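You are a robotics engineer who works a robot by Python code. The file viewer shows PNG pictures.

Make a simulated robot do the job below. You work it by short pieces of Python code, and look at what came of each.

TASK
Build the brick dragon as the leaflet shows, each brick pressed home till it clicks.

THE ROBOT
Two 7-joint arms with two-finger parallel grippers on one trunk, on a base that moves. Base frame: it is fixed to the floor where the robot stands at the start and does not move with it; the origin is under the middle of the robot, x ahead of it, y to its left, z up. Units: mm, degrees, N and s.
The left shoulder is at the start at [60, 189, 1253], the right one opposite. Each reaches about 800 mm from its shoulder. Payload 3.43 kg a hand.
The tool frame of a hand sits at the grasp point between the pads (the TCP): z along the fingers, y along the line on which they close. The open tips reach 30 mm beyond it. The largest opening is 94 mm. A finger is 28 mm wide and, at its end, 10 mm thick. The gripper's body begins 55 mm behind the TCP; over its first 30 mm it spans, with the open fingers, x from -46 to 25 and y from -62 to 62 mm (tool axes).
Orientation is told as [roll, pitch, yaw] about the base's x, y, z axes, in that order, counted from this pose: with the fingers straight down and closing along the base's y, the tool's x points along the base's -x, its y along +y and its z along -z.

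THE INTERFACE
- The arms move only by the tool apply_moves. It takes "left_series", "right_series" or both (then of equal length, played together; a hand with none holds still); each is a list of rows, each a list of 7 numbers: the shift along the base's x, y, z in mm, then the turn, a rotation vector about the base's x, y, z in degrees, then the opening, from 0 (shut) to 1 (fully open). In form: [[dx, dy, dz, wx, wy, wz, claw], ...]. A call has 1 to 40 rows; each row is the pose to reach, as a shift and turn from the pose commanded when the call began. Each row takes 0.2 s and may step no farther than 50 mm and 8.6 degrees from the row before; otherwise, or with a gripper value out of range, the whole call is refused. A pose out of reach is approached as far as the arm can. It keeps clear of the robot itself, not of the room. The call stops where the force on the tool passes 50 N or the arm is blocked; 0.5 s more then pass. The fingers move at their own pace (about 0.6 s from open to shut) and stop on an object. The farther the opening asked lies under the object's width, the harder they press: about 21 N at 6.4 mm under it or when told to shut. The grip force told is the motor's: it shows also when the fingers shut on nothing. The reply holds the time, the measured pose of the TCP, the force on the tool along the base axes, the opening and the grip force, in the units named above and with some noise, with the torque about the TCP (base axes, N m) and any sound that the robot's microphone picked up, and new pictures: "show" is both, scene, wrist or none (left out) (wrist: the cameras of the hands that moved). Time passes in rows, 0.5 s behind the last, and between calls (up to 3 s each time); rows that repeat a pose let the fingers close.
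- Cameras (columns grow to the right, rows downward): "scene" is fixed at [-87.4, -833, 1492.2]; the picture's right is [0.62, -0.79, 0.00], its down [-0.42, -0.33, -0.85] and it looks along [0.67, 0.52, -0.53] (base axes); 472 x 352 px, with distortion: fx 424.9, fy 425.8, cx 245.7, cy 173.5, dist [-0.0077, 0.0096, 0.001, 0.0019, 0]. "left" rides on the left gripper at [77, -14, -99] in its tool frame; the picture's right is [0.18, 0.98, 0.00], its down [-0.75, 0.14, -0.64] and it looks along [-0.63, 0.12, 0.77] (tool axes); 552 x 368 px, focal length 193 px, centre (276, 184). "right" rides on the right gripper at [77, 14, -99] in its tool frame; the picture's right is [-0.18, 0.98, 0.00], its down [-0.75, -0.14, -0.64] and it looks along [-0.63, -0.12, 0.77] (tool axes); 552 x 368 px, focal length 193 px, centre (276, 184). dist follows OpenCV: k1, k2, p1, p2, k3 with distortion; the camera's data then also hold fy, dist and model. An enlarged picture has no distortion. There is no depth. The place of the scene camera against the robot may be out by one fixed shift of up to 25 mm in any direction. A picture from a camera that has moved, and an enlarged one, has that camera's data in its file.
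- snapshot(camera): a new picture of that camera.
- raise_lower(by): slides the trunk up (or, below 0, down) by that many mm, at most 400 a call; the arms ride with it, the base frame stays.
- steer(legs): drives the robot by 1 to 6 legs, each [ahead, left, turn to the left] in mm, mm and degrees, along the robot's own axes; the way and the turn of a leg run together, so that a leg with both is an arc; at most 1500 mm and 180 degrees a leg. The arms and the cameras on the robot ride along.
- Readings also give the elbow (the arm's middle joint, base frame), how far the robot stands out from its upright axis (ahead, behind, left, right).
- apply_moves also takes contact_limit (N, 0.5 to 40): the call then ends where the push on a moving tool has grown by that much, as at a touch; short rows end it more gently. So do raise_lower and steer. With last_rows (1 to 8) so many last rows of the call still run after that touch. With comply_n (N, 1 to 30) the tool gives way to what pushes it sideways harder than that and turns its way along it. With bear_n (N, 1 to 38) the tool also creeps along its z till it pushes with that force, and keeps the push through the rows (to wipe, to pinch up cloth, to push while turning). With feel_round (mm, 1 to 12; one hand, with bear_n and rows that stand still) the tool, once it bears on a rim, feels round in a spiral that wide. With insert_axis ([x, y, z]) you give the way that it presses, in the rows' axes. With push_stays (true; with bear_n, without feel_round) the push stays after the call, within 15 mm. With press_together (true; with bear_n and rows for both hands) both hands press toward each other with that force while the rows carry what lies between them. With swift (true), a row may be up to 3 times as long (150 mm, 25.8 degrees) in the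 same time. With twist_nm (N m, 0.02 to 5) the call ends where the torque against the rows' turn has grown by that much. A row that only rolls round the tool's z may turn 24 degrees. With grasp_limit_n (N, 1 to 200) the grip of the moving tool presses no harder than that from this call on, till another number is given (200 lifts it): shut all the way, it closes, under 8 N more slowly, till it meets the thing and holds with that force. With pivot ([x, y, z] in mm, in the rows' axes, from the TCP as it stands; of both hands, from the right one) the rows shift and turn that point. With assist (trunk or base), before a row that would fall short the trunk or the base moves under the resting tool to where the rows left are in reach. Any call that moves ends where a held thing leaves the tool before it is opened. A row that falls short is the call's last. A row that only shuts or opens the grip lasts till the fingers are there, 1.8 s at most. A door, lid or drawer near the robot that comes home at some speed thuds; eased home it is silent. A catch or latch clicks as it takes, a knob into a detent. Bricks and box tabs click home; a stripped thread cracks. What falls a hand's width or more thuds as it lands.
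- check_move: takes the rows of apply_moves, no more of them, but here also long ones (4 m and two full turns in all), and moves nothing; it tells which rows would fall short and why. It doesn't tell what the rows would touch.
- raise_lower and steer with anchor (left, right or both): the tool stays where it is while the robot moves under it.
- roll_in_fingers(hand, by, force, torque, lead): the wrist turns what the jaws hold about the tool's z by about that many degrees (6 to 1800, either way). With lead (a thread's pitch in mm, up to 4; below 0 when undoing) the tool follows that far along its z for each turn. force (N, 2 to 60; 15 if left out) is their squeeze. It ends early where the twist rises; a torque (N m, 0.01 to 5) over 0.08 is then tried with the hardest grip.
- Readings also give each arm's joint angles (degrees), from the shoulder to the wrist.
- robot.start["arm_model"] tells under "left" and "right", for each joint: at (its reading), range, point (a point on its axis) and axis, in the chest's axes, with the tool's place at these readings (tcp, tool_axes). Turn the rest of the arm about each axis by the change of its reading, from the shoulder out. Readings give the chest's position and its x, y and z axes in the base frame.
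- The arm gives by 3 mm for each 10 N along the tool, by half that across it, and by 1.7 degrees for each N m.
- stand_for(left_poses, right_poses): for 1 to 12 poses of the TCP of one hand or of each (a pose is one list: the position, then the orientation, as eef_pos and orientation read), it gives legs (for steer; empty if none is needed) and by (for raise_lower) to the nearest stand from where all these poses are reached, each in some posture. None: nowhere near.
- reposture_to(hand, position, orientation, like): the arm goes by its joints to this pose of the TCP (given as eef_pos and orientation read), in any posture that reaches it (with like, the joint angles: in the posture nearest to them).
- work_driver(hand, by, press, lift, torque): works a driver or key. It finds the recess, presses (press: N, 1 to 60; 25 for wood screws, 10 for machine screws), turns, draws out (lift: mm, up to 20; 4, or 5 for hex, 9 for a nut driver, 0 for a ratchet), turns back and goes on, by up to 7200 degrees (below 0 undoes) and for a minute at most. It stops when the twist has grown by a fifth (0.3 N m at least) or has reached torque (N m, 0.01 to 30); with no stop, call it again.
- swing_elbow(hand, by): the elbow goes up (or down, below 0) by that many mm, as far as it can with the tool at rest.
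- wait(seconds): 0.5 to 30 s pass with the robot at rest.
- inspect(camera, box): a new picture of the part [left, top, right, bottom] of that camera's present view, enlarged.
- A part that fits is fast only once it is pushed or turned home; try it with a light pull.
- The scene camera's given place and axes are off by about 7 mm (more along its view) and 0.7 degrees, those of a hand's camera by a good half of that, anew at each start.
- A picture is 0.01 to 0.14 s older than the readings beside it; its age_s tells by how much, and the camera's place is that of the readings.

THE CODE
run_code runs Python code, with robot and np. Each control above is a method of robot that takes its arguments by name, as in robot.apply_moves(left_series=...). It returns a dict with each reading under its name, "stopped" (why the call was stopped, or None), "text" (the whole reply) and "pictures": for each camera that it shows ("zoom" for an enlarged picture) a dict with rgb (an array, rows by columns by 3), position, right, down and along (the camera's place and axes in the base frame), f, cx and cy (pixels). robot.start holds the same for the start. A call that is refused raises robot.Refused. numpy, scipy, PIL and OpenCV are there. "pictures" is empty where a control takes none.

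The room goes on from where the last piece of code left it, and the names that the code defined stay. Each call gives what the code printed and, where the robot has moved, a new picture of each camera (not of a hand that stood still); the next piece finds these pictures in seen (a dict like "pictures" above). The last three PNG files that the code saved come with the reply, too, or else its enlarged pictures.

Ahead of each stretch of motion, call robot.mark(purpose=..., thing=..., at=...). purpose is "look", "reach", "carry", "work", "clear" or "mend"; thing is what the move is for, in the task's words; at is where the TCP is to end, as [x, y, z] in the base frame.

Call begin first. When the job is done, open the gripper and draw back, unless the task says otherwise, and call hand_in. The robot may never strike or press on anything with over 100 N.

Request:
begin()

```text
The code runs in /workdir/runs/start0.
clock: 0.0
left_eef_pos: [414.4, 251.0, 1007.1]
left_orientation: [0.0, 0.1, 0.0]
left_ft_force: [0.3, 1.3, 0.7]
left_ft_torque: [-0.01, 0.03, -0.01]
left_opening: 94.2
left_grip_force: 0.1
left_joint angles: [10.0, 31.1, 22.6, 106.0, 0.0, 20.3, -10.0]
left_elbow: [288.5, 229.2, 1454.8]
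right_eef_pos: [332.3, -109.0, 1029.8]
right_orientation: [0.1, 0.1, 0.0]
right_ft_force: [-0.2, -0.3, 0.0]
right_ft_torque: [0.0, -0.01, 0.01]
right_opening: 94.3
right_grip_force: 0.1
right_joint angles: [-16.4, 17.8, 27.4, 121.3, 0.0, 13.5, 16.4]
right_elbow: [238.1, -136.9, 1489.2]
trunk travel left (down, up): [-825.0, 165.0]
robot x, y, heading: [-2.2, 1.3, -0.2]
stands out: [460.0, 230.0, 313.0, 270.0]
chest position: [2.8, 0.7, 1252.3]
chest axes: [[1.0, 0.0, -0.0015], [0.0, 1.0, -0.0005], [0.0015, 0.0005, 1.0]]
at 0 s; pictures: scene, right, left
```

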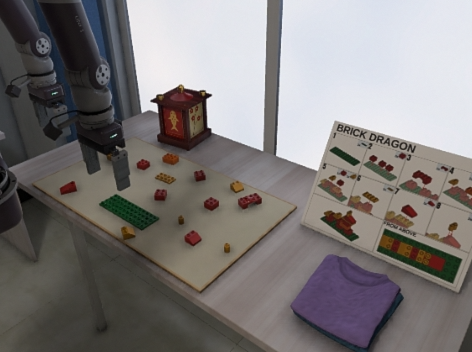

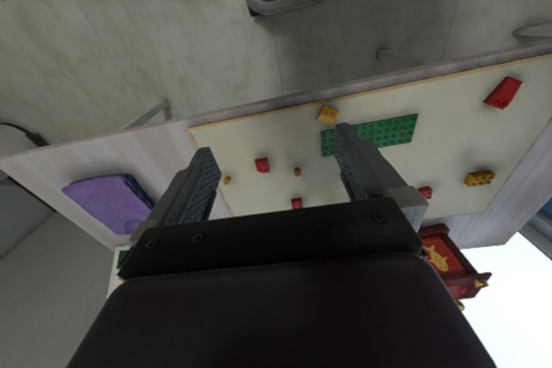

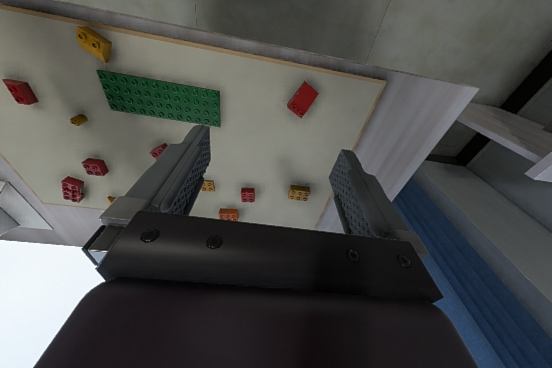

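```python
from PIL import Image
import cv2, json
def save(p,name,scale=1):
    im=Image.fromarray(p['rgb'])
    if scale!=1: im=im.resize((int(im.width*scale),int(im.height*scale)),Image.LANCZOS)
    im.save(name)
r=robot.inspect(camera='scene',box=[300,110,472,300])
z=r['pictures']['zoom']; print(z['rgb'].shape, {k:v for k,v in z.items() if k!='rgb'})
save(z,'leaf.png')
r=robot.inspect(camera='scene',box=[30,130,300,300])
z=r['pictures']['zoom']; print(z['rgb'].shape)
save(z,'mat.png')
print(r['text'])
print(robot.start.keys()); print(robot.start['arm_model'])
```

```text
(351, 472, 3) {'position': array([ -87.4, -833. , 1492.2]), 'right': array([ 0.616 , -0.7877,  0.    ]), 'down': array([-0.416 , -0.3253, -0.8492]), 'along': array([ 0.6689,  0.5231, -0.5281]), 'f': 786.3, 'cx': 12.3, 'cy': 117.3, 'age_s': 0.035}
(351, 472, 3)
1.74 times; it has an f, cx and cy of its own
dict_keys(['stopped', 'text', 'clock', 'left_eef_pos', 'left_orientation', 'left_ft_force', 'left_ft_torque', 'left_opening', 'left_grip_force', 'left_joint angles', 'left_elbow', 'right_eef_pos', 'right_orientation', 'right_ft_force', 'right_ft_torque', 'right_opening', 'right_grip_force', 'right_joint angles', 'right_elbow', 'trunk travel left (down, up)', 'robot x, y, heading', 'stands out', 'chest position', 'chest axes', 'pictures', 'arm_model'])
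{'left': {'at': [9.95, 31.13, 22.59, 105.96, 0.01, 20.29, -9.96], 'range': [[-129.0, 129.0], [-18.0, 155.0], [-26.0, 95.0], [2.0, 147.0], [-164.0, 164.0], [-115.0, 55.0], [-172.0, 172.0]], 'point': [[58.2, 188.3, -99.4], [58.1, 188.3, 0.6], [138.7, 202.4, 136.6], [284.9, 228.0, 202.8], [346.6, 238.9, 133.8], [409.8, 250.0, -38.6], [409.9, 250.0, -108.6]], 'axis': [[-0.0015, -0.0005, 1.0], [-0.1728, 0.985, 0.0002], [-0.1728, 0.985, 0.0002], [-0.1728, 0.985, 0.0002], [-0.3435, -0.0604, 0.9372], [-0.1729, 0.9849, 0.0001], [-0.002, -0.0005, 1.0]], 'slides': [False, False, False, False, False, False, False], 'tcp': [410.2, 250.1, -243.6], 'tool_axes': [[-1.0, 0.0, -0.002], [0.0, 1.0, 0.0005], [0.002, 0.0005, -1.0]]}, 'right': {'at': [-16.36, 17.81, 27.41, 121.3, -0.04, 13.46, 16.4], 'range': [[-129.0, 129.0], [-18.0, 155.0], [-26.0, 95.0], [2.0, 147.0], [-164.0, 164.0], [-115.0, 55.0], [-172.0, 172.0]], 'point': [[58.2, -189.4, -99.6], [58.1, -189.4, 0.4], [104.4, -175.8, 151.6], [235.8, -137.2, 239.1], [287.7, -122.0, 163.1], [329.1, -109.8, -15.7], [329.3, -109.8, -85.7]], 'axis': [[0.0015, 0.0005, -1.0], [-0.2817, 0.9595, 0.0], [-0.2817, 0.9595, 0.0], [-0.2817, 0.9595, 0.0], [0.2252, 0.0661, -0.9721], [-0.2823, 0.9593, -0.0002], [0.002, 0.0004, -1.0]], 'slides': [False, False, False, False, False, False, False], 'tcp': [329.5, -109.7, -220.7], 'tool_axes': [[-1.0, 0.0, -0.002], [0.0, 1.0, 0.0004], [0.002, 0.0004, -1.0]]}}
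at 0 s; pictures: leaf.png, mat.png
```

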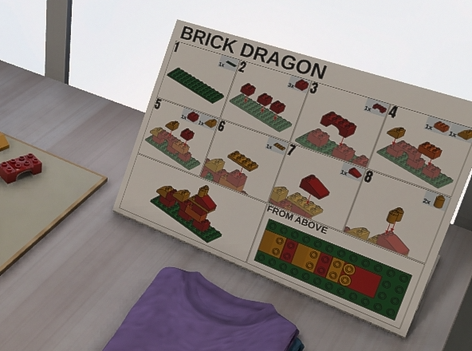

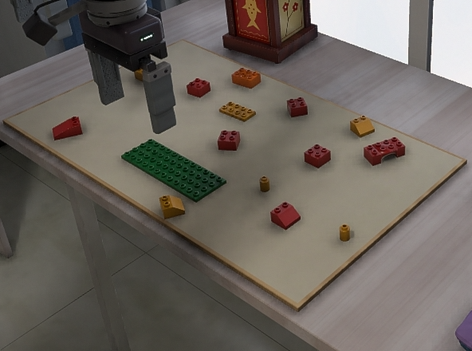

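```python
def zoom(cam,box,name=None,scale=2):
    r=robot.inspect(camera=cam,box=[int(b) for b in box])
    z=r['pictures']['zoom']
    if name: save(z,name,scale)
    return z
Z={}
Z['a']=zoom('scene',[320,125,399,184],'a.png')
Z['b']=zoom('scene',[390,142,469,201],'b.png')
Z['c']=zoom('scene',[308,155,387,214],'c.png')
```

```text
at 0 s; pictures: a.png, b.png, c.png
```

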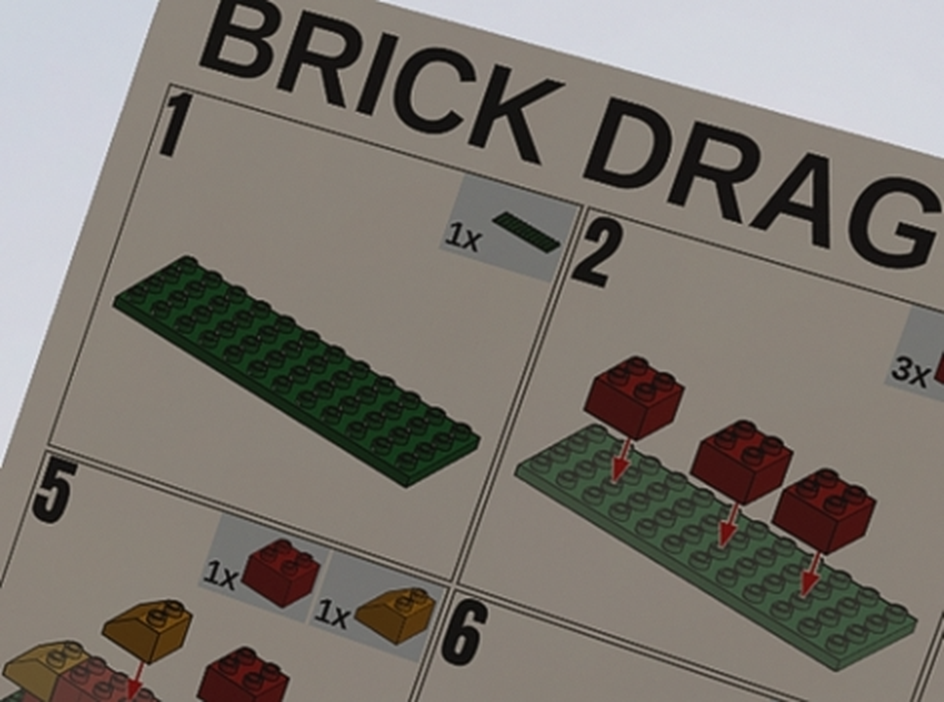

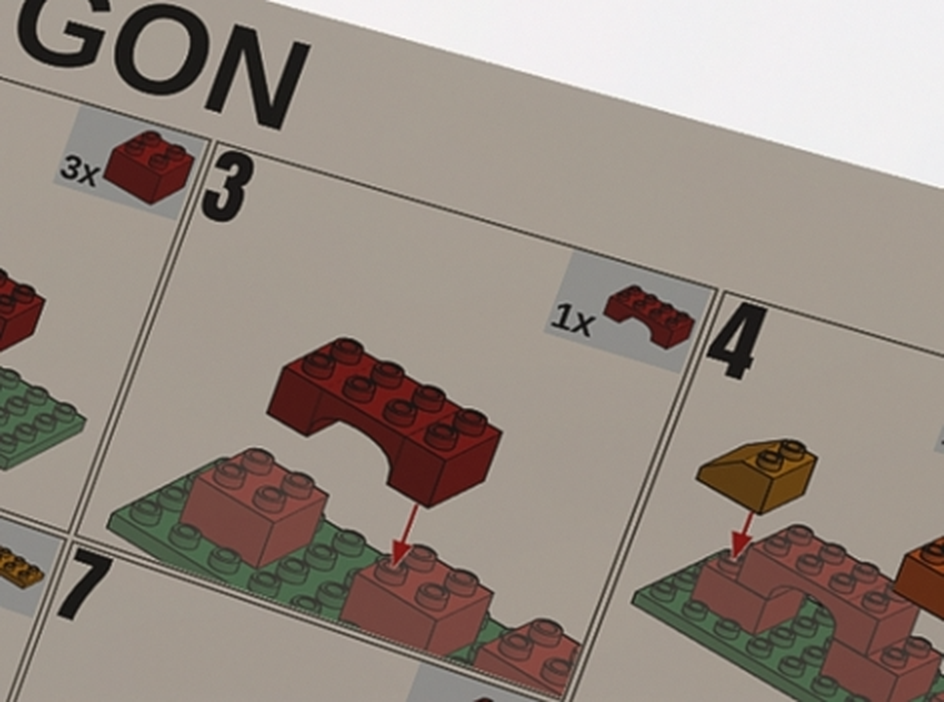

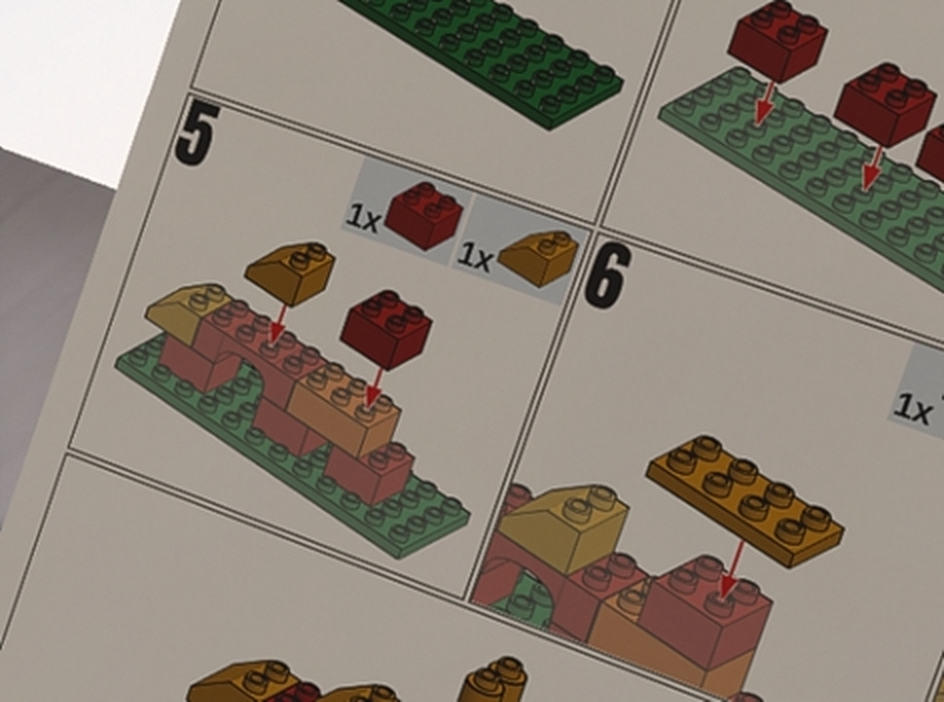

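```python
Z['d']=zoom('scene',[380,185,459,244],'d.png')
Z['e']=zoom('scene',[300,195,379,254],'e.png')
Z['f']=zoom('scene',[372,218,472,293],'f.png')
```

```text
at 0 s; pictures: d.png, e.png, f.png
```

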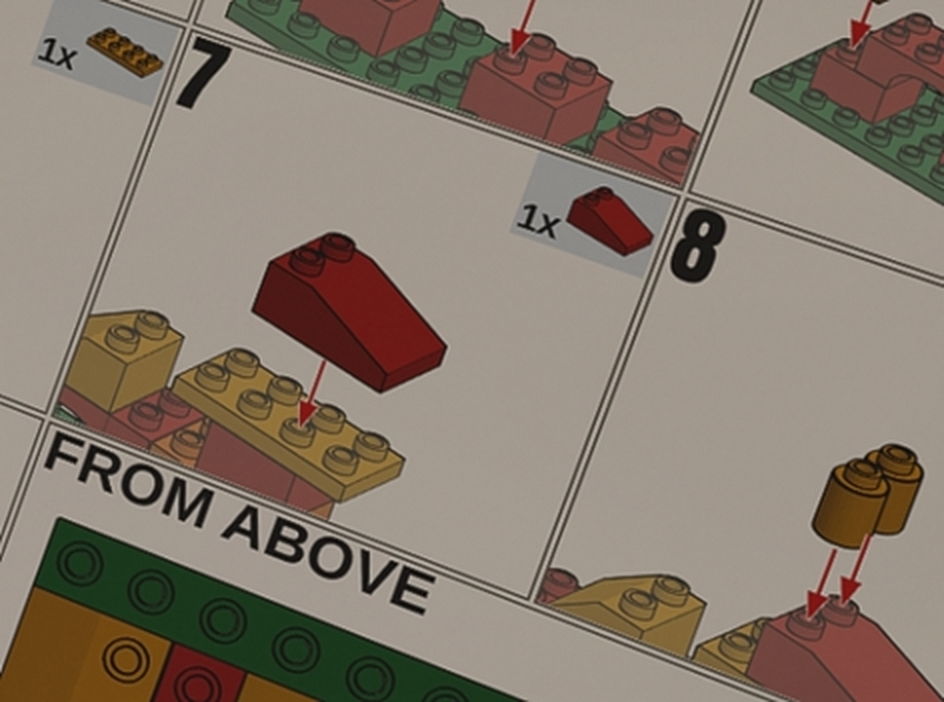

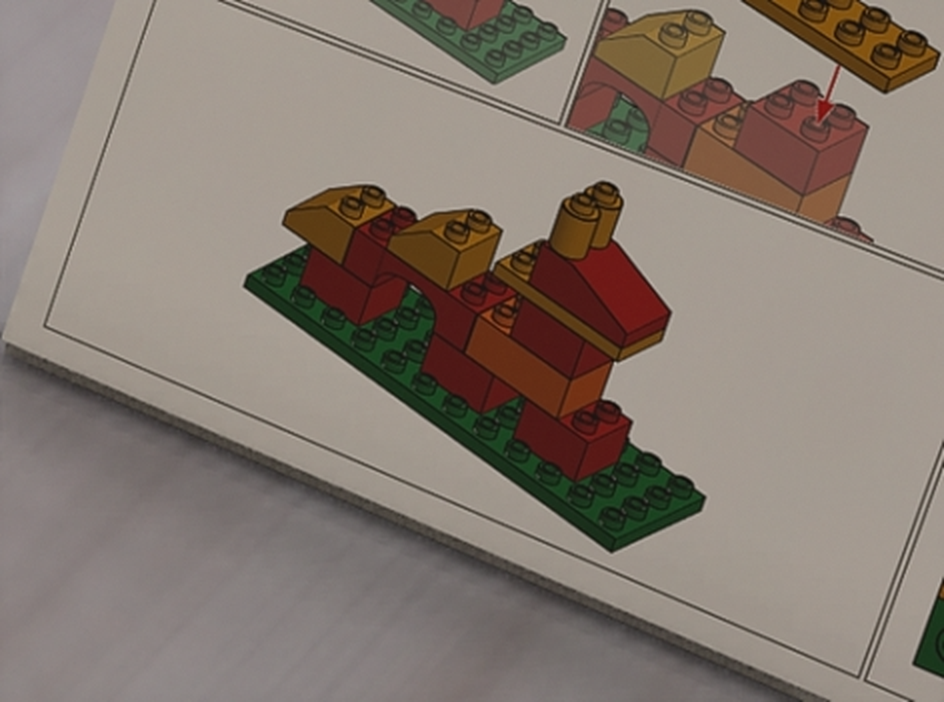

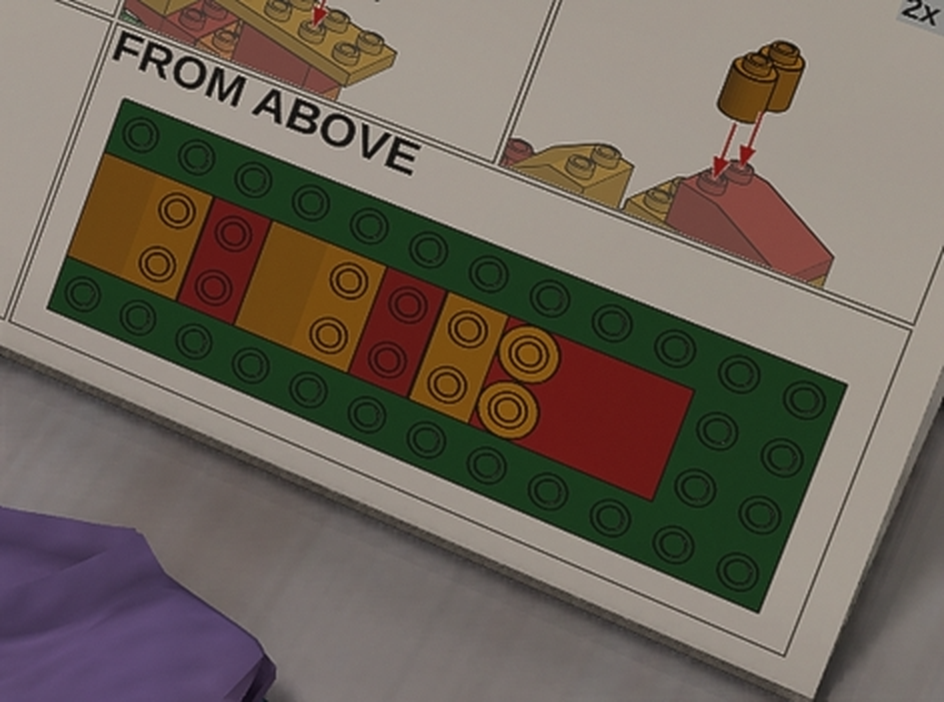

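```python
Z['g']=zoom('scene',[425,155,472,210],'g.png')
Z['h']=zoom('scene',[358,138,410,180],'h.png')
Z['i']=zoom('scene',[420,195,472,250],'i.png')
```

```text
at 0 s; pictures: g.png, h.png, i.png
```

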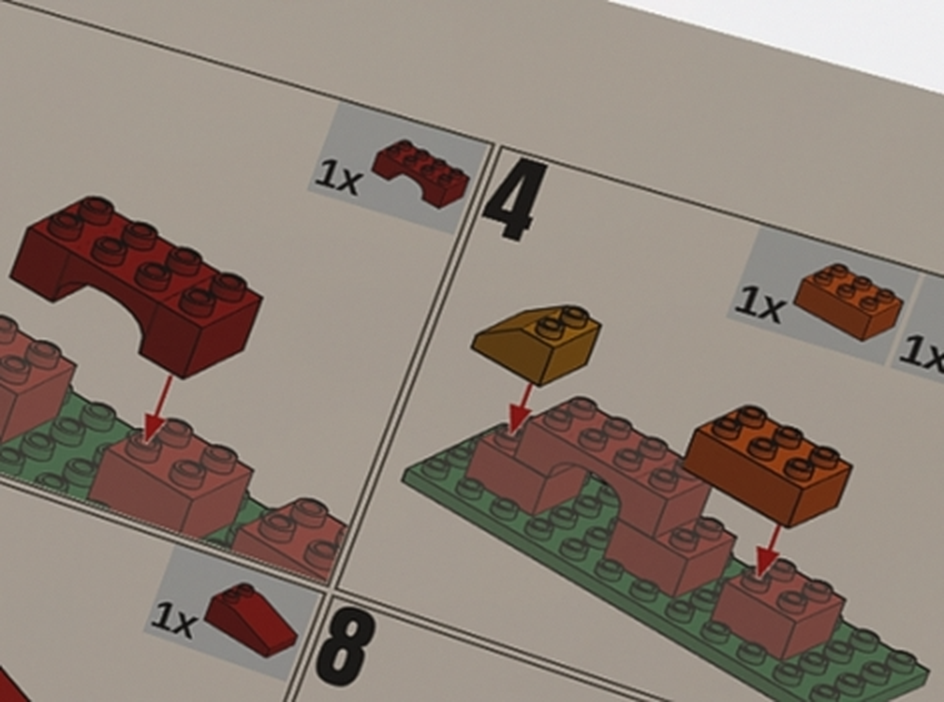

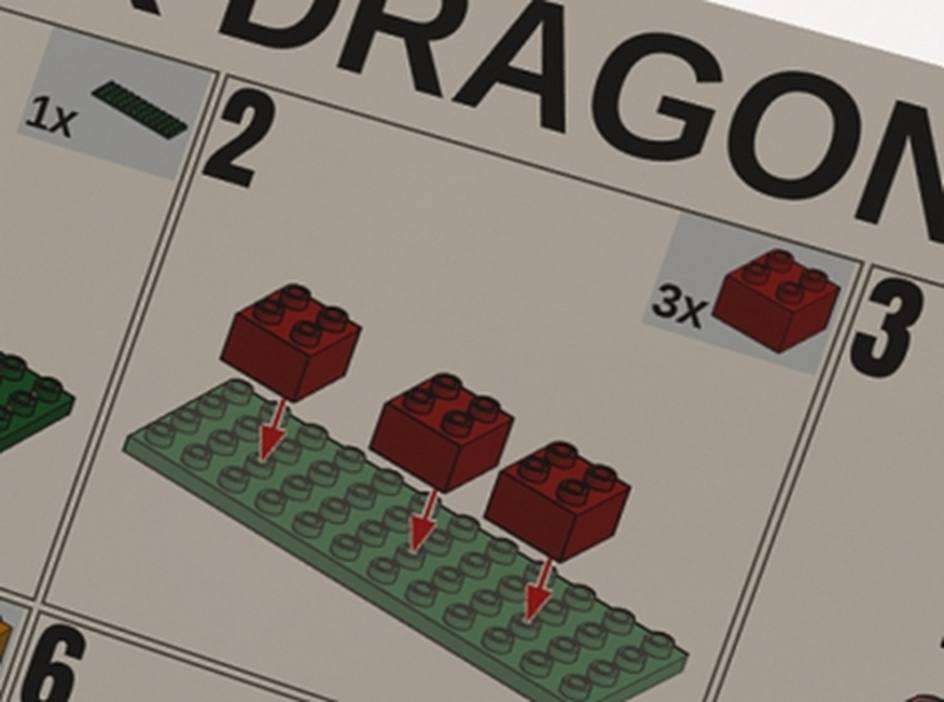

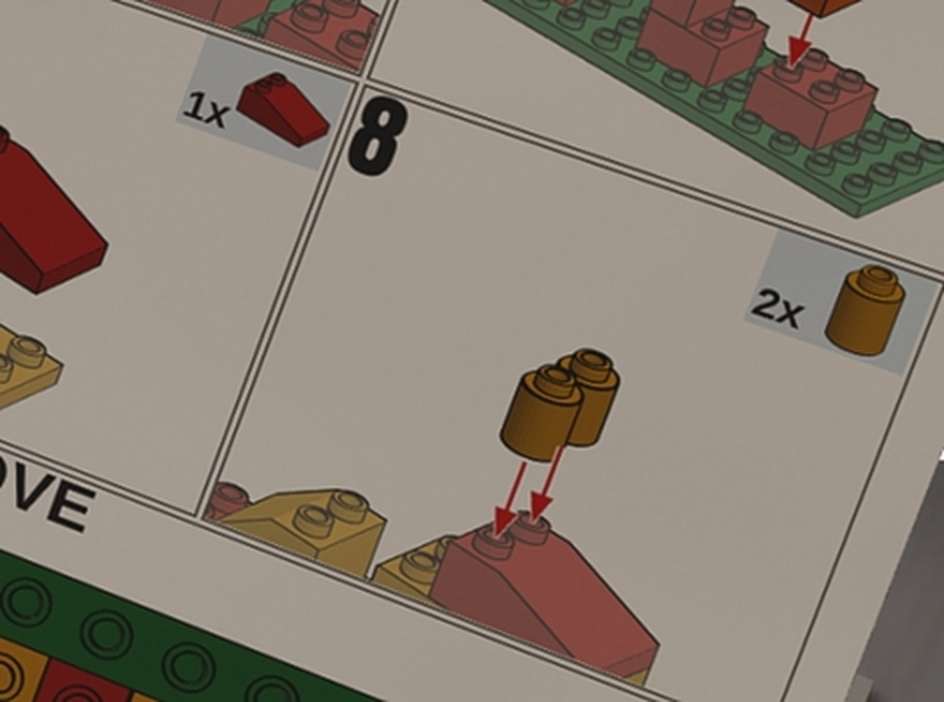

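```python
Z['m1']=zoom('scene',[90,185,169,244],'m1.png')
Z['m2']=zoom('scene',[128,145,207,204],'m2.png')
Z['m3']=zoom('scene',[190,165,269,224],'m3.png')
```

```text
at 0 s; pictures: m1.png, m2.png, m3.png
```

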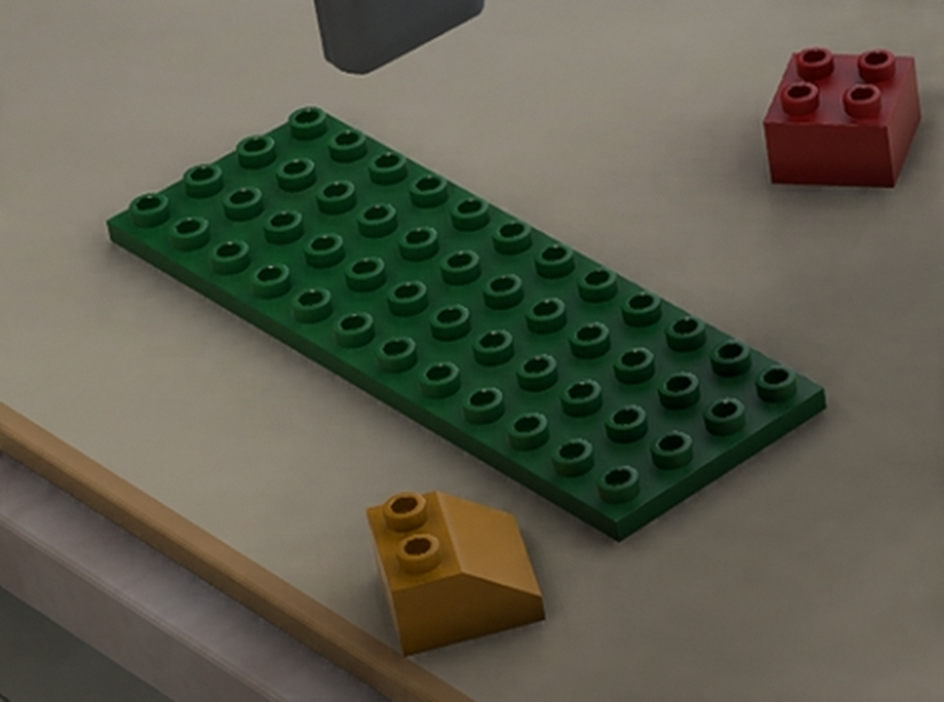

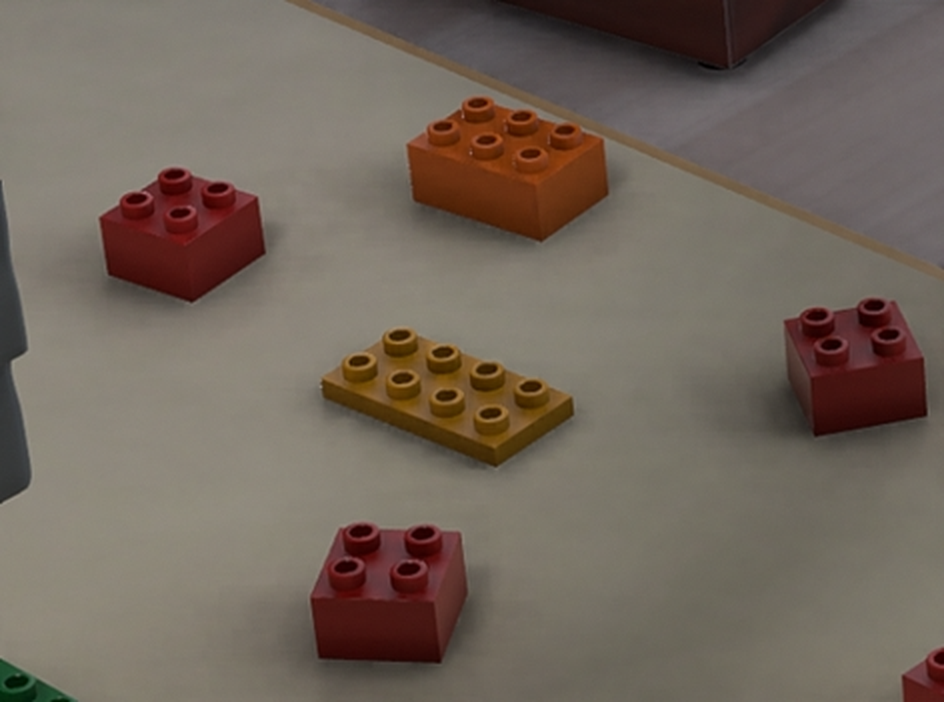

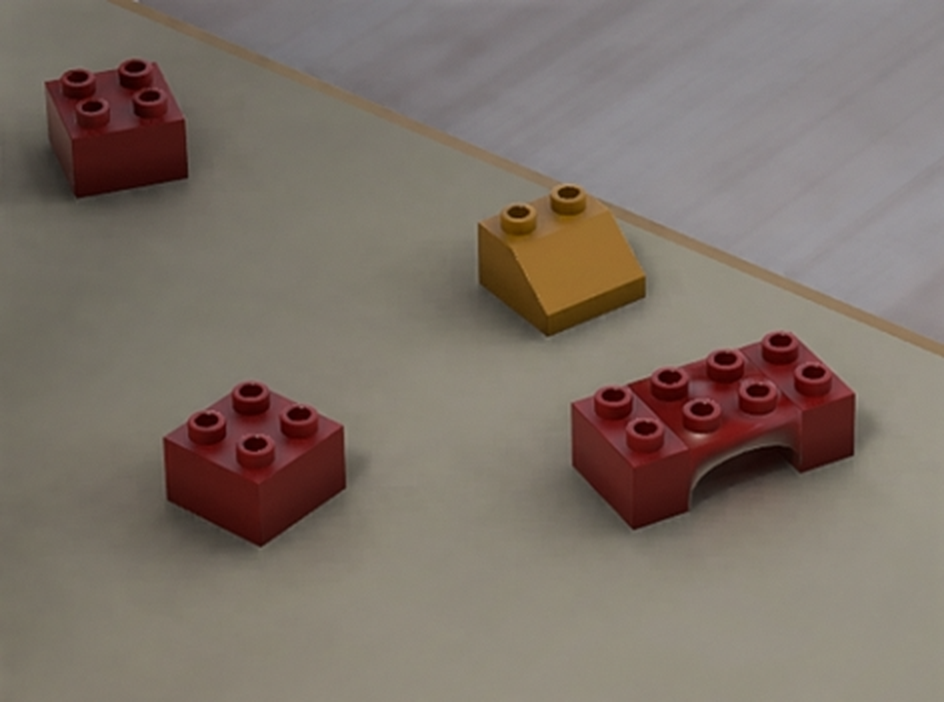

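```python
Z['m4']=zoom('scene',[165,205,244,264],'m4.png')
Z['m5']=zoom('scene',[50,145,129,204],'m5.png')
Z['l0']=zoom('left',[0,10,330,230],'l0.png')
```

```text
at 0 s; pictures: m4.png, m5.png, l0.png
```

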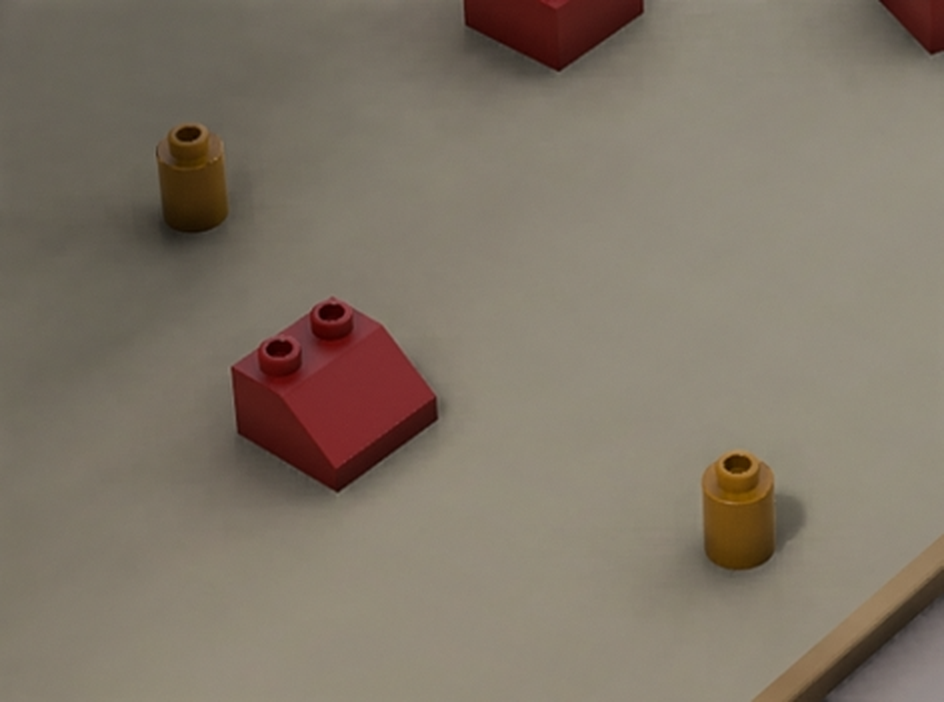

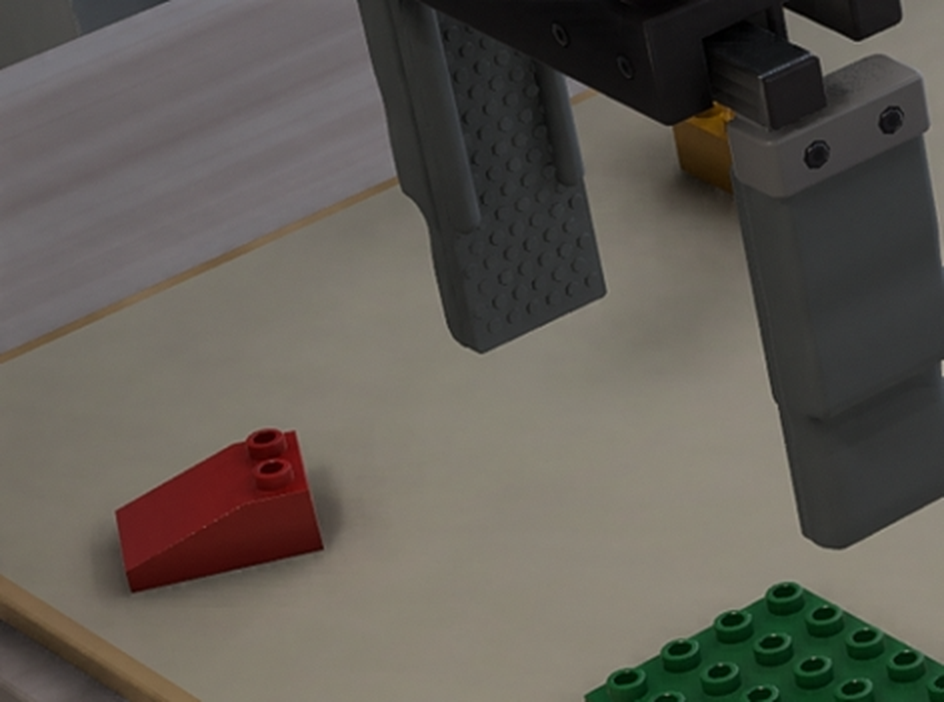

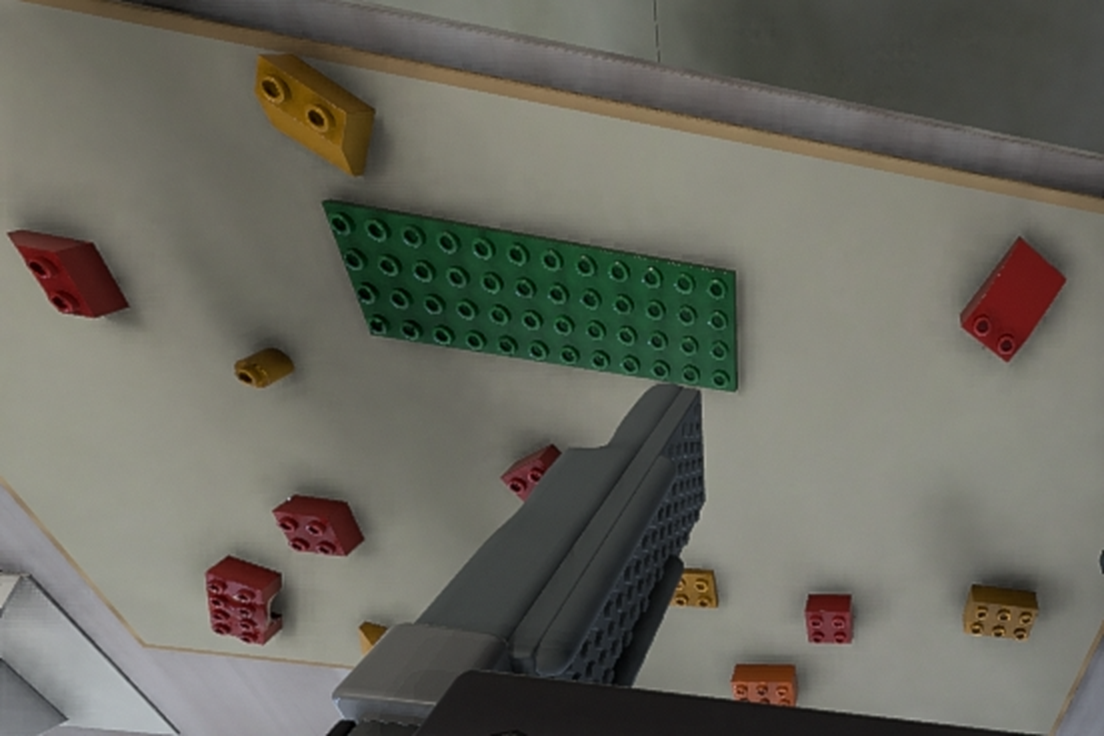

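```python
import time, os
print(os.cpu_count())
Z['lp']=zoom('left',[88,50,228,143],'lp.png')
Z['rp']=zoom('right',[305,85,425,165],'rp.png')
for k in ['lp','rp','m1']:
    print(k,Z[k]['rgb'].shape,{a:b for a,b in Z[k].items() if a!='rgb'})
for k,v in robot.start['pictures'].items(): print(k,{a:b for a,b in v.items() if a!='rgb'})
import scipy; print(scipy.__version__,cv2.__version__)
```

```text
2
lp (368, 552, 3) {'position': array([ 336.9,  236.5, 1105.5]), 'right': array([-1.845e-01,  9.828e-01, -7.000e-04]), 'down': array([0.7539, 0.142 , 0.6414]), 'along': array([ 0.6305,  0.1178, -0.7671]), 'f': 761.8, 'cx': 741.3, 'cy': 529.0, 'age_s': 0.03}
rp (368, 552, 3) {'position': array([ 255.4,  -95. , 1129.4]), 'right': array([0.1833, 0.983 , 0.    ]), 'down': array([ 0.7544, -0.1407,  0.6412]), 'along': array([ 0.6303, -0.1176, -0.7674]), 'f': 888.7, 'cx': -133.4, 'cy': 455.4, 'age_s': 0.034}
m1 (351, 472, 3) {'position': array([ -87.4, -833. , 1492.2]), 'right': array([ 0.616 , -0.7877,  0.    ]), 'down': array([-0.416 , -0.3253, -0.8492]), 'along': array([ 0.6689,  0.5231, -0.5281]), 'f': 2526.4, 'cx': 928.4, 'cy': -68.0, 'age_s': 0.035}
scene {'position': array([ -87.4, -833. , 1492.2]), 'right': array([ 0.616 , -0.7877,  0.    ]), 'down': array([-0.416 , -0.3253, -0.8492]), 'along': array([ 0.6689,  0.5231, -0.5281]), 'f': 424.9, 'cx': 245.7, 'cy': 173.5, 'fy': 425.8, 'dist': array([-0.0077,  0.0096,  0.001 ,  0.0019,  0.    ]), 'model': 'radial', 'age_s': 0.035}
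right {'position': array([ 255.4,  -95. , 1129.4]), 'right': array([0.1833, 0.983 , 0.    ]), 'down': array([ 0.7544, -0.1407,  0.6412]), 'along': array([ 0.6303, -0.1176, -0.7674]), 'f': 193.2, 'cx': 276.0, 'cy': 184.0, 'age_s': 0.034}
left {'position': array([ 336.9,  236.5, 1105.5]), 'right': array([-1.845e-01,  9.828e-01, -7.000e-04]), 'down': array([0.7539, 0.142 , 0.6414]), 'along': array([ 0.6305,  0.1178, -0.7671]), 'f': 193.2, 'cx': 276.0, 'cy': 184.0, 'age_s': 0.03}
1.16.1 4.12.0
at 0 s; pictures: lp.png, rp.png
```

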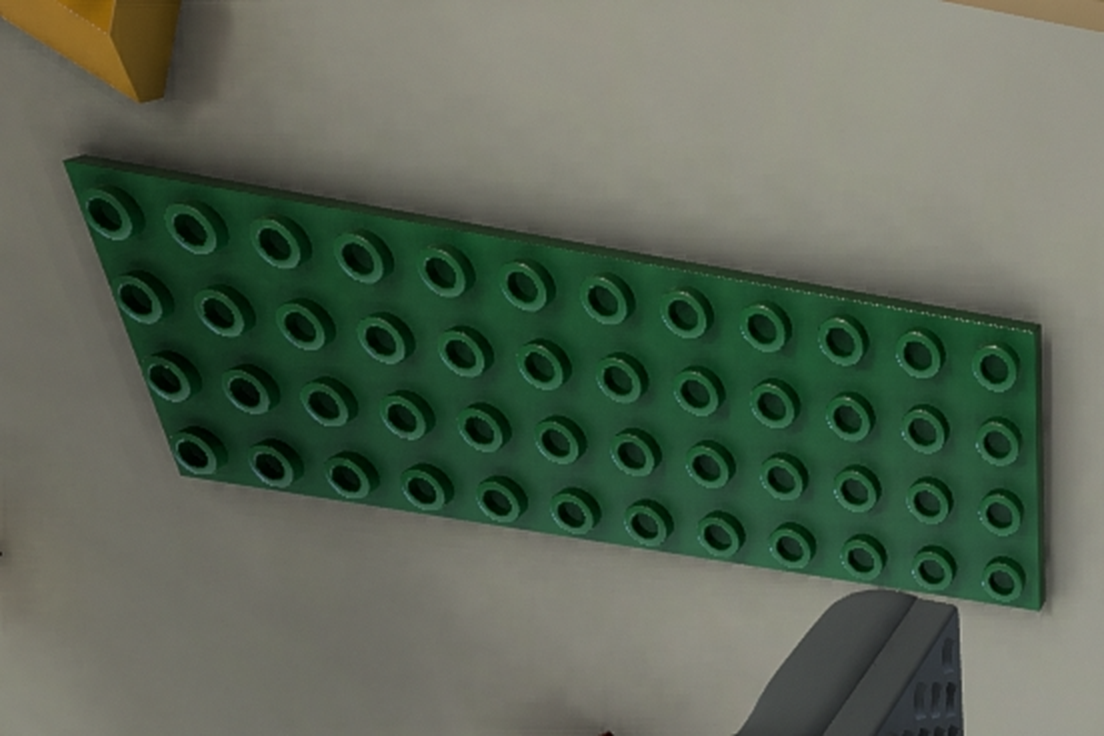

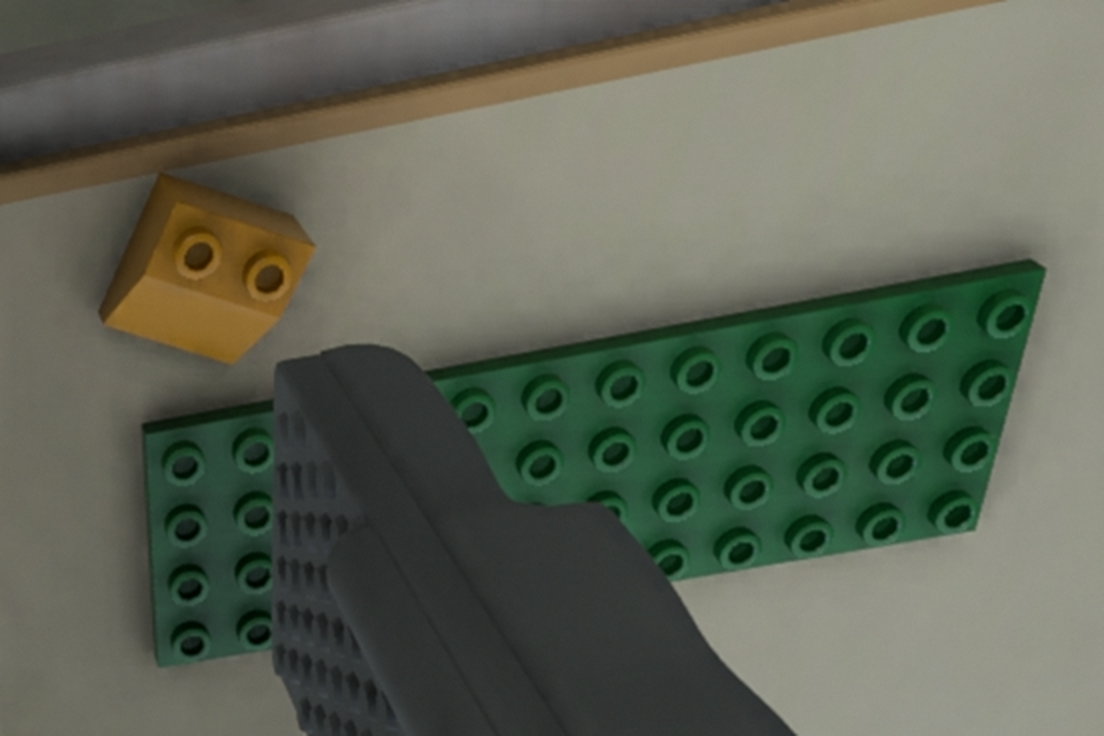

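```python
from scipy.spatial.transform import Rotation as Rot
from scipy.optimize import least_squares
from scipy import ndimage as ndi
def camR(p):
    R=np.array([p['right'],p['down'],p['along']],float).T
    u,s,vt=np.linalg.svd(R); return u@vt
def ray(p,uv):
    d=camR(p)@np.array([(uv[0]-p['cx'])/p['f'],(uv[1]-p['cy'])/p['f'],1.]); return np.array(p['position'],float),d/np.linalg.norm(d)
def tri(rs):
    A=np.zeros((3,3));b=np.zeros(3)
    for o,d in rs:
        M=np.eye(3)-np.outer(d,d);A+=M;b+=M@o
    x=np.linalg.solve(A,b); return x,[np.linalg.norm(np.cross(x-o,d)) for o,d in rs]
def h(u,v): return ((u+.5)/2-.5,(v+.5)/2-.5)
C={'lp':[(995,368),(1002,580),(107,213),(194,452)],'rp':[(1007,316),(954,514),(183,465),(190,641)],'m1':[(148,205),(306,117),(619,478),(777,378)]}
P=[]
for i in range(4):
    x,e=tri([ray(Z[k],h(*C[k][i])) for k in ['lp','rp']]); x3,e3=tri([ray(Z[k],h(*C[k][i])) for k in C])
    print(x.round(1),np.round(e,1),x3.round(1),np.round(e3,1)); P.append(x)
P=np.array(P); print(np.linalg.norm(P[0]-P[2])/11,np.linalg.norm(P[1]-P[3])/11,np.linalg.norm(P[0]-P[1])/3,np.linalg.norm(P[2]-P[3])/3)
obj=np.array([[0,0,0],[48,0,0],[0,-176,0],[48,-176,0]],float)
for k in C:
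    p=Z[k];K=np.array([[p['f'],0,p['cx']],[0,p['f'],p['cy']],[0,0,1]])
    ok,rv,tv=cv2.solvePnP(obj,np.array([h(*c) for c in C[k]]),K,None,flags=cv2.SOLVEPNP_IPPE)
    R=camR(p)@cv2.Rodrigues(rv)[0]; t=camR(p)@tv.ravel()+p['position']
    print(k,(t+R@[24,-88,0]).round(1),Rot.from_matrix(R).as_euler('xyz',degrees=True).round(2))
```

```text
[452.5 149.2 751.1] [1. 1.] [457.4 148.1 746.5] [2.4 5.4 6.9]
[501.2 150.  750.7] [1.2 1.2] [507.  149.1 745.6] [2.1 5.7 6.6]
[453.8 -28.  754.6] [1.5 1.5] [459.1 -31.6 747.8] [2.6 6.  5.8]
[502.  -27.3 754. ] [2. 2.] [508.4 -31.  746.8] [2.6 6.4 5.6]
16.113053884711626 16.122074929449944 16.216747117662763 16.091317028326444
lp [476.5  63.1 758.7] [-0.35  0.17  0.86]
rp [476.4  61.  751.4] [0.15 0.5  0.82]
m1 [479.3  41.5 758.5] [0.03 0.12 0.35]
at 0 s; pictures: none, as the robot has not moved
```

```python
src=r'''
import numpy as np, cv2
from PIL import Image
from scipy.spatial.transform import Rotation as Rot
from scipy.optimize import least_squares
from scipy import ndimage as ndi
G=dict(H=19.2,PH=6.4,BH=6.4,SR=4.8,SH=4.0,SI=3.0,gap=0.1,lip=6.0,RR=7.8)
def T_(R=None,t=(0,0,0)):
    T=np.eye(4)
    if R is not None: T[:3,:3]=R
    T[:3,3]=t; return T
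def Rz(a): return Rot.from_euler('z',a,degrees=True).as_matrix()
def Txy(x,y,z,a): return T_(Rz(a),(x,y,z))
def dT(v): return T_(Rot.from_rotvec(np.radians(v[3:6])).as_matrix(),v[:3])
def inv(T): return T_(T[:3,:3].T,-T[:3,:3].T@T[:3,3])
def ap(T,P): return np.asarray(P)@T[:3,:3].T+T[:3,3]
def desc(T): return np.r_[T[:3,3],Rot.from_matrix(T[:3,:3]).as_euler('xyz',degrees=True)].round(2)
def camT(p):
    R=np.array([p['right'],p['down'],p['along']],float).T
    u,s,vt=np.linalg.svd(R); return T_(u@vt,p['position'])
R0=np.diag([-1.,1.,-1.])
def toolT(pos,ori): return T_(Rot.from_euler('xyz',ori,degrees=True).as_matrix()@R0,pos)
def proj(p,Pc): return np.c_[p['f']*Pc[:,0]/Pc[:,2]+p['cx'],p['f']*Pc[:,1]/Pc[:,2]+p['cy']]
def shape(kind,g=None):
    g=g or G; H=g['H'];gap=g['gap']
    n,m={'base':(12,4),'b22':(2,2),'b23':(3,2),'arch':(4,2),'p24':(4,2),'s22':(2,2),'s23':(3,2),'round':(1,1)}[kind]
    if kind=='base':H=g['BH']
    if kind=='p24':H=g['PH']
    L=n*8-gap;W=m*8-gap
    prof=[(-L,0),(L,0),(L,H),(-L,H)]
    cols=range(n)
    if kind[0]=='s': prof=[(-L,0),(L,0),(L,g['lip']),(-n*8+16,H),(-L,H)];cols=[0]
    studs=[((i-(n-1)/2)*16,(j-(m-1)/2)*16,H) for i in cols for j in range(m)]
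    return np.array(prof,float),W,np.array(studs,float),H
def prism(prof,W):
    pl=[[0,1,0,W],[0,-1,0,W]]
    for i in range(len(prof)):
        a,b=prof[i],prof[(i+1)%len(prof)];d=b-a;n=np.array([d[1],-d[0]]);n=n/np.linalg.norm(n)
        pl.append([n[0],0,n[1],n@a])
    return np.array(pl)
def cyl(x,y,z0,z1,r,k=16):
    a=np.arange(k)*2*np.pi/k
    return np.r_[np.c_[np.cos(a),np.sin(a),0*a,r*0.98+x*np.cos(a)+y*np.sin(a)],[[0,0,1,z1],[0,0,-1,-z0]]]
def box(lo,hi): return np.array([[1,0,0,hi[0]],[0,1,0,hi[1]],[0,0,1,hi[2]],[-1,0,0,-lo[0]],[0,-1,0,-lo[1]],[0,0,-1,-lo[2]]],float)
def solids(kind,grow=0.):
    prof,W,st,H=shape(kind)
    S=[cyl(0,0,0,H,G['RR'])] if kind=='round' else [prism(prof,W)]
    S+=[cyl(s[0],s[1],H-1,H+G['SH'],G['SR']) for s in st]
    for s in S: s[:,3]+=grow
    return S
def hand_solids(op,m=1.0):
    o=op/2;S=[box((-46-m,-64-m,-150),(25+m,64+m,-53+m))]
    for s in (1,-1):
        for (a,b,z0,z1) in ((o-m*.6,o+11+m,-55,30+m),(o-m*.6-1,o+17+m,-55,5+m),(o-m*.6-1,o+24+m,-55,-35)):
            S.append(box((-14.5-m,min(s*a,s*b),z0),(14.5+m,max(s*a,s*b),z1)))
    return S
def hidden(P,c,S,eps=0.15):
    hid=np.zeros(len(P),bool);D=c-P
    for pl in S:
        N=pl[:,:3];d=pl[:,3]-eps
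        num=d[None]-P@N.T;den=D@N.T
        with np.errstate(divide='ignore',invalid='ignore'): t=num/den
        t1=np.where(den>0,t,1.).min(1);t0=np.where(den<0,t,0.).max(1)
        hid|=(np.maximum(t0,0)<np.minimum(t1,1))&~((np.abs(den)<1e-12)&(num<0)).any(1)
    return hid
def edges(kind,c,g=None,step=1.5,nc=20):
    # points, tangents, type (0 body,1 bottom,2 stud outer,3 stud hole,4 stud side)
    g=g or G;prof,W,st,H=shape(kind,g);p0,W0,_,_=shape(kind);P=[];D=[];K=[]
    def seg(a,b,k,L):
        a=np.array(a,float);b=np.array(b,float);n=max(2,int(L/step));t=(np.arange(n)+.5)/n
        mg=min(1.0/L,.25);t=mg+t*(1-2*mg)
        P.append(a+t[:,None]*(b-a));D.append(np.tile((b-a)/np.linalg.norm(b-a),(n,1)));K.append(np.full(n,k))
    def circ(x,y,z,r,k,n):
        a=np.arange(n)*2*np.pi/n
        P.append(np.c_[x+r*np.cos(a),y+r*np.sin(a),z+0*a]);D.append(np.c_[-np.sin(a),np.cos(a),0*a]);K.append(np.full(n,k))
    def sides(x,y,z0,z1,r,k,L):
        v=c[:2]-[x,y];d=np.linalg.norm(v);a0=np.arctan2(v[1],v[0]);b=np.arccos(min(r/max(d,1e-6),1))
        for a in (a0+b,a0-b): seg((x+r*np.cos(a),y+r*np.sin(a),z0),(x+r*np.cos(a),y+r*np.sin(a),z1),k,L)
    if kind=='round':
        circ(0,0,0,g['RR'],1,40);circ(0,0,H,g['RR'],0,40);sides(0,0,0,H,g['RR'],0,30)
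    else:
        for i in range(len(prof)):
            a,b=prof[i],prof[(i+1)%len(prof)];L=np.linalg.norm(p0[i]-p0[(i+1)%len(prof)]);L=round(L)
            for s in (W,-W):
                if kind=='arch' and i==0:
                    seg((a[0],s,0),(-16,s,0),1,16);seg((16,s,0),(b[0],s,0),1,16)
                else: seg((a[0],s,a[1]),(b[0],s,b[1]),1 if i==0 else 0,L)
            seg((a[0],-W,a[1]),(a[0],W,a[1]),1 if i<2 else 0,round(2*W0))
    for s in st:
        circ(s[0],s[1],H+g['SH'],g['SR'],2,nc);circ(s[0],s[1],H+g['SH'],g['SI'],3,nc)
        sides(s[0],s[1],H,H+g['SH'],g['SR'],4,4)
    return np.concatenate(P),np.concatenate(D),np.concatenate(K)
def prep(p):
    if 'im' not in p:
        im=np.sqrt(p['rgb'].astype(np.float32)+4)*16
        p['im']=np.stack([ndi.gaussian_filter(im[...,k],0.7) for k in range(3)],-1)
    return p['im']
def visible(p,Tco,kind,occ=()):
    c=inv(Tco)[:3,3];P,D,K=edges(kind,c)
    ok=~hidden(P,c,solids(kind));Pc=ap(Tco,P);ok&=Pc[:,2]>10
    uv=proj(p,Pc);hh,ww=p['rgb'].shape[:2]
    ok&=(uv[:,0]>3)&(uv[:,0]<ww-4)&(uv[:,1]>3)&(uv[:,1]<hh-4)
    for Tcs,S in occ:
        if ok.any():
            Ti=inv(Tcs);idx=np.where(ok)[0];ok[idx]=~hidden(ap(Ti,Pc[idx]),Ti[:3,3],S)
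    return P,D,K,ok,uv,c
def match(p,Tco,kind,rad,occ=(),thr=2.0):
    P,D,K,ok,uv,c=visible(p,Tco,kind,occ);idx=np.where(ok)[0]
    if len(idx)<5: return None
    u=uv[idx];t=proj(p,ap(Tco,P[idx]+0.05*D[idx]))-u;t/=np.linalg.norm(t,axis=1)[:,None]+1e-12;n=np.c_[-t[:,1],t[:,0]]
    im=prep(p);s=np.arange(-rad-1,rad+1.01,0.25);acc=0
    for k in (-1.,0,1.):
        xy=u[:,None]+s[None,:,None]*n[:,None]+k*t[:,None]
        acc=acc+np.stack([ndi.map_coordinates(im[...,ch],[xy[...,1],xy[...,0]],order=1,mode='nearest') for ch in range(3)],-1)/3
    g=np.linalg.norm(acc[:,4:]-acc[:,:-4],axis=-1);s=s[2:-2]
    g=ndi.gaussian_filter1d(g,1.0,axis=1,mode='nearest')
    pk=np.zeros_like(g,bool);pk[:,1:-1]=(g[:,1:-1]>=g[:,:-2])&(g[:,1:-1]>g[:,2:])
    sc=np.where(pk,np.minimum(g,25)*np.exp(-.5*(s/(0.7*rad))**2),0);j=sc.argmax(1).clip(1,len(s)-2);r=np.arange(len(j))
    a,b,d=g[r,j-1],g[r,j],g[r,j+1];off=s[j]+0.25*np.clip(0.5*(a-d)/(a-2*b+d-1e-9),-1,1)
    good=(sc[r,j]>0)&(b>thr)
    if good.sum()<5: return None
    w=np.minimum(b/10,1)
    return dict(idx=idx[good],P=P[idx][good],n=n[good],q=(u+off[:,None]*n)[good],w=w[good],K=K[idx][good],c=c,nvis=len(idx))
def resid(p,Tco,m,P=None): return ((proj(p,ap(Tco,m['P'] if P is None else P))-m['q'])*m['n']).sum(1)*m['w']
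def overlay(p,items,name=None,scale=2):
    im=np.array(Image.fromarray(p['rgb']).resize((p['rgb'].shape[1]*scale,p['rgb'].shape[0]*scale),Image.BICUBIC))
    im=(255*(im/255.)**0.7).astype(np.uint8)
    for Tco,kind,occ in items:
        P,D,K,ok,uv,c=visible(p,Tco,kind,occ)
        for x,y in (uv[ok]+.5)*scale-.5: cv2.circle(im,(int(round(x*16)),int(round(y*16))),14,(0,255,255),-1,cv2.LINE_AA,4)
    if name: Image.fromarray(im).save(name)
    return im
'''
open('vis.py','w').write(src); exec(src)
# plate in each camera, 6 dof
init={'lp':[476.5,63.1,758.7,-0.35,0.17,0.86],'rp':[476.4,61.,751.4,0.15,0.5,0.82],'m1':[479.3,41.5,758.5,0.03,0.12,0.35]}
def fit1(p,Tco,kind,occ=(),rads=(4,3,2,1.5,1.5)):
    for rad in rads:
        m=match(p,Tco,kind,rad,occ)
        s=least_squares(lambda v:resid(p,Tco@dT(v),m),np.zeros(6),loss='cauchy',f_scale=max(.3,rad/5))
        Tco=Tco@dT(s.x)
    return Tco,m,s
st=robot.start
TT0={a:toolT(st[a+'_eef_pos'],st[a+'_orientation']) for a in ('left','right')}
PT={}
for k,v in init.items():
    p=Z[k];T=T_(Rot.from_euler('xyz',v[3:],degrees=True).as_matrix(),v[:3])@Txy(0,0,-10.4,-90)
    occ=[] if k=='m1' else [(inv(camT(p))@TT0['left' if k=='lp' else 'right'],hand_solids(94,3))]
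    Tco,m,s=fit1(p,inv(camT(p))@T,'base',occ);PT[k]=(Tco,m,occ)
    print(k,desc(camT(p)@Tco),len(m['w']),m['nvis'],np.median(abs(s.fun)))
    overlay(p,[(Tco,'base',occ)],k+'_o.png')
```

```text
lp [ 4.7659e+02  6.2740e+01  7.4875e+02 -7.0000e-02 -3.2000e-01 -8.9090e+01] 2480 2489 0.28729291915178234
rp [ 4.7611e+02  6.1150e+01  7.4254e+02 -4.1000e-01 -1.5000e-01 -8.9190e+01] 1362 1389 0.35183461244066894
m1 [ 4.8287e+02  4.7440e+01  7.4357e+02 -2.4000e-01  1.3000e-01 -8.9670e+01] 2502 2614 0.325194201848123
at 0 s; pictures: lp_o.png, rp_o.png, m1_o.png
```

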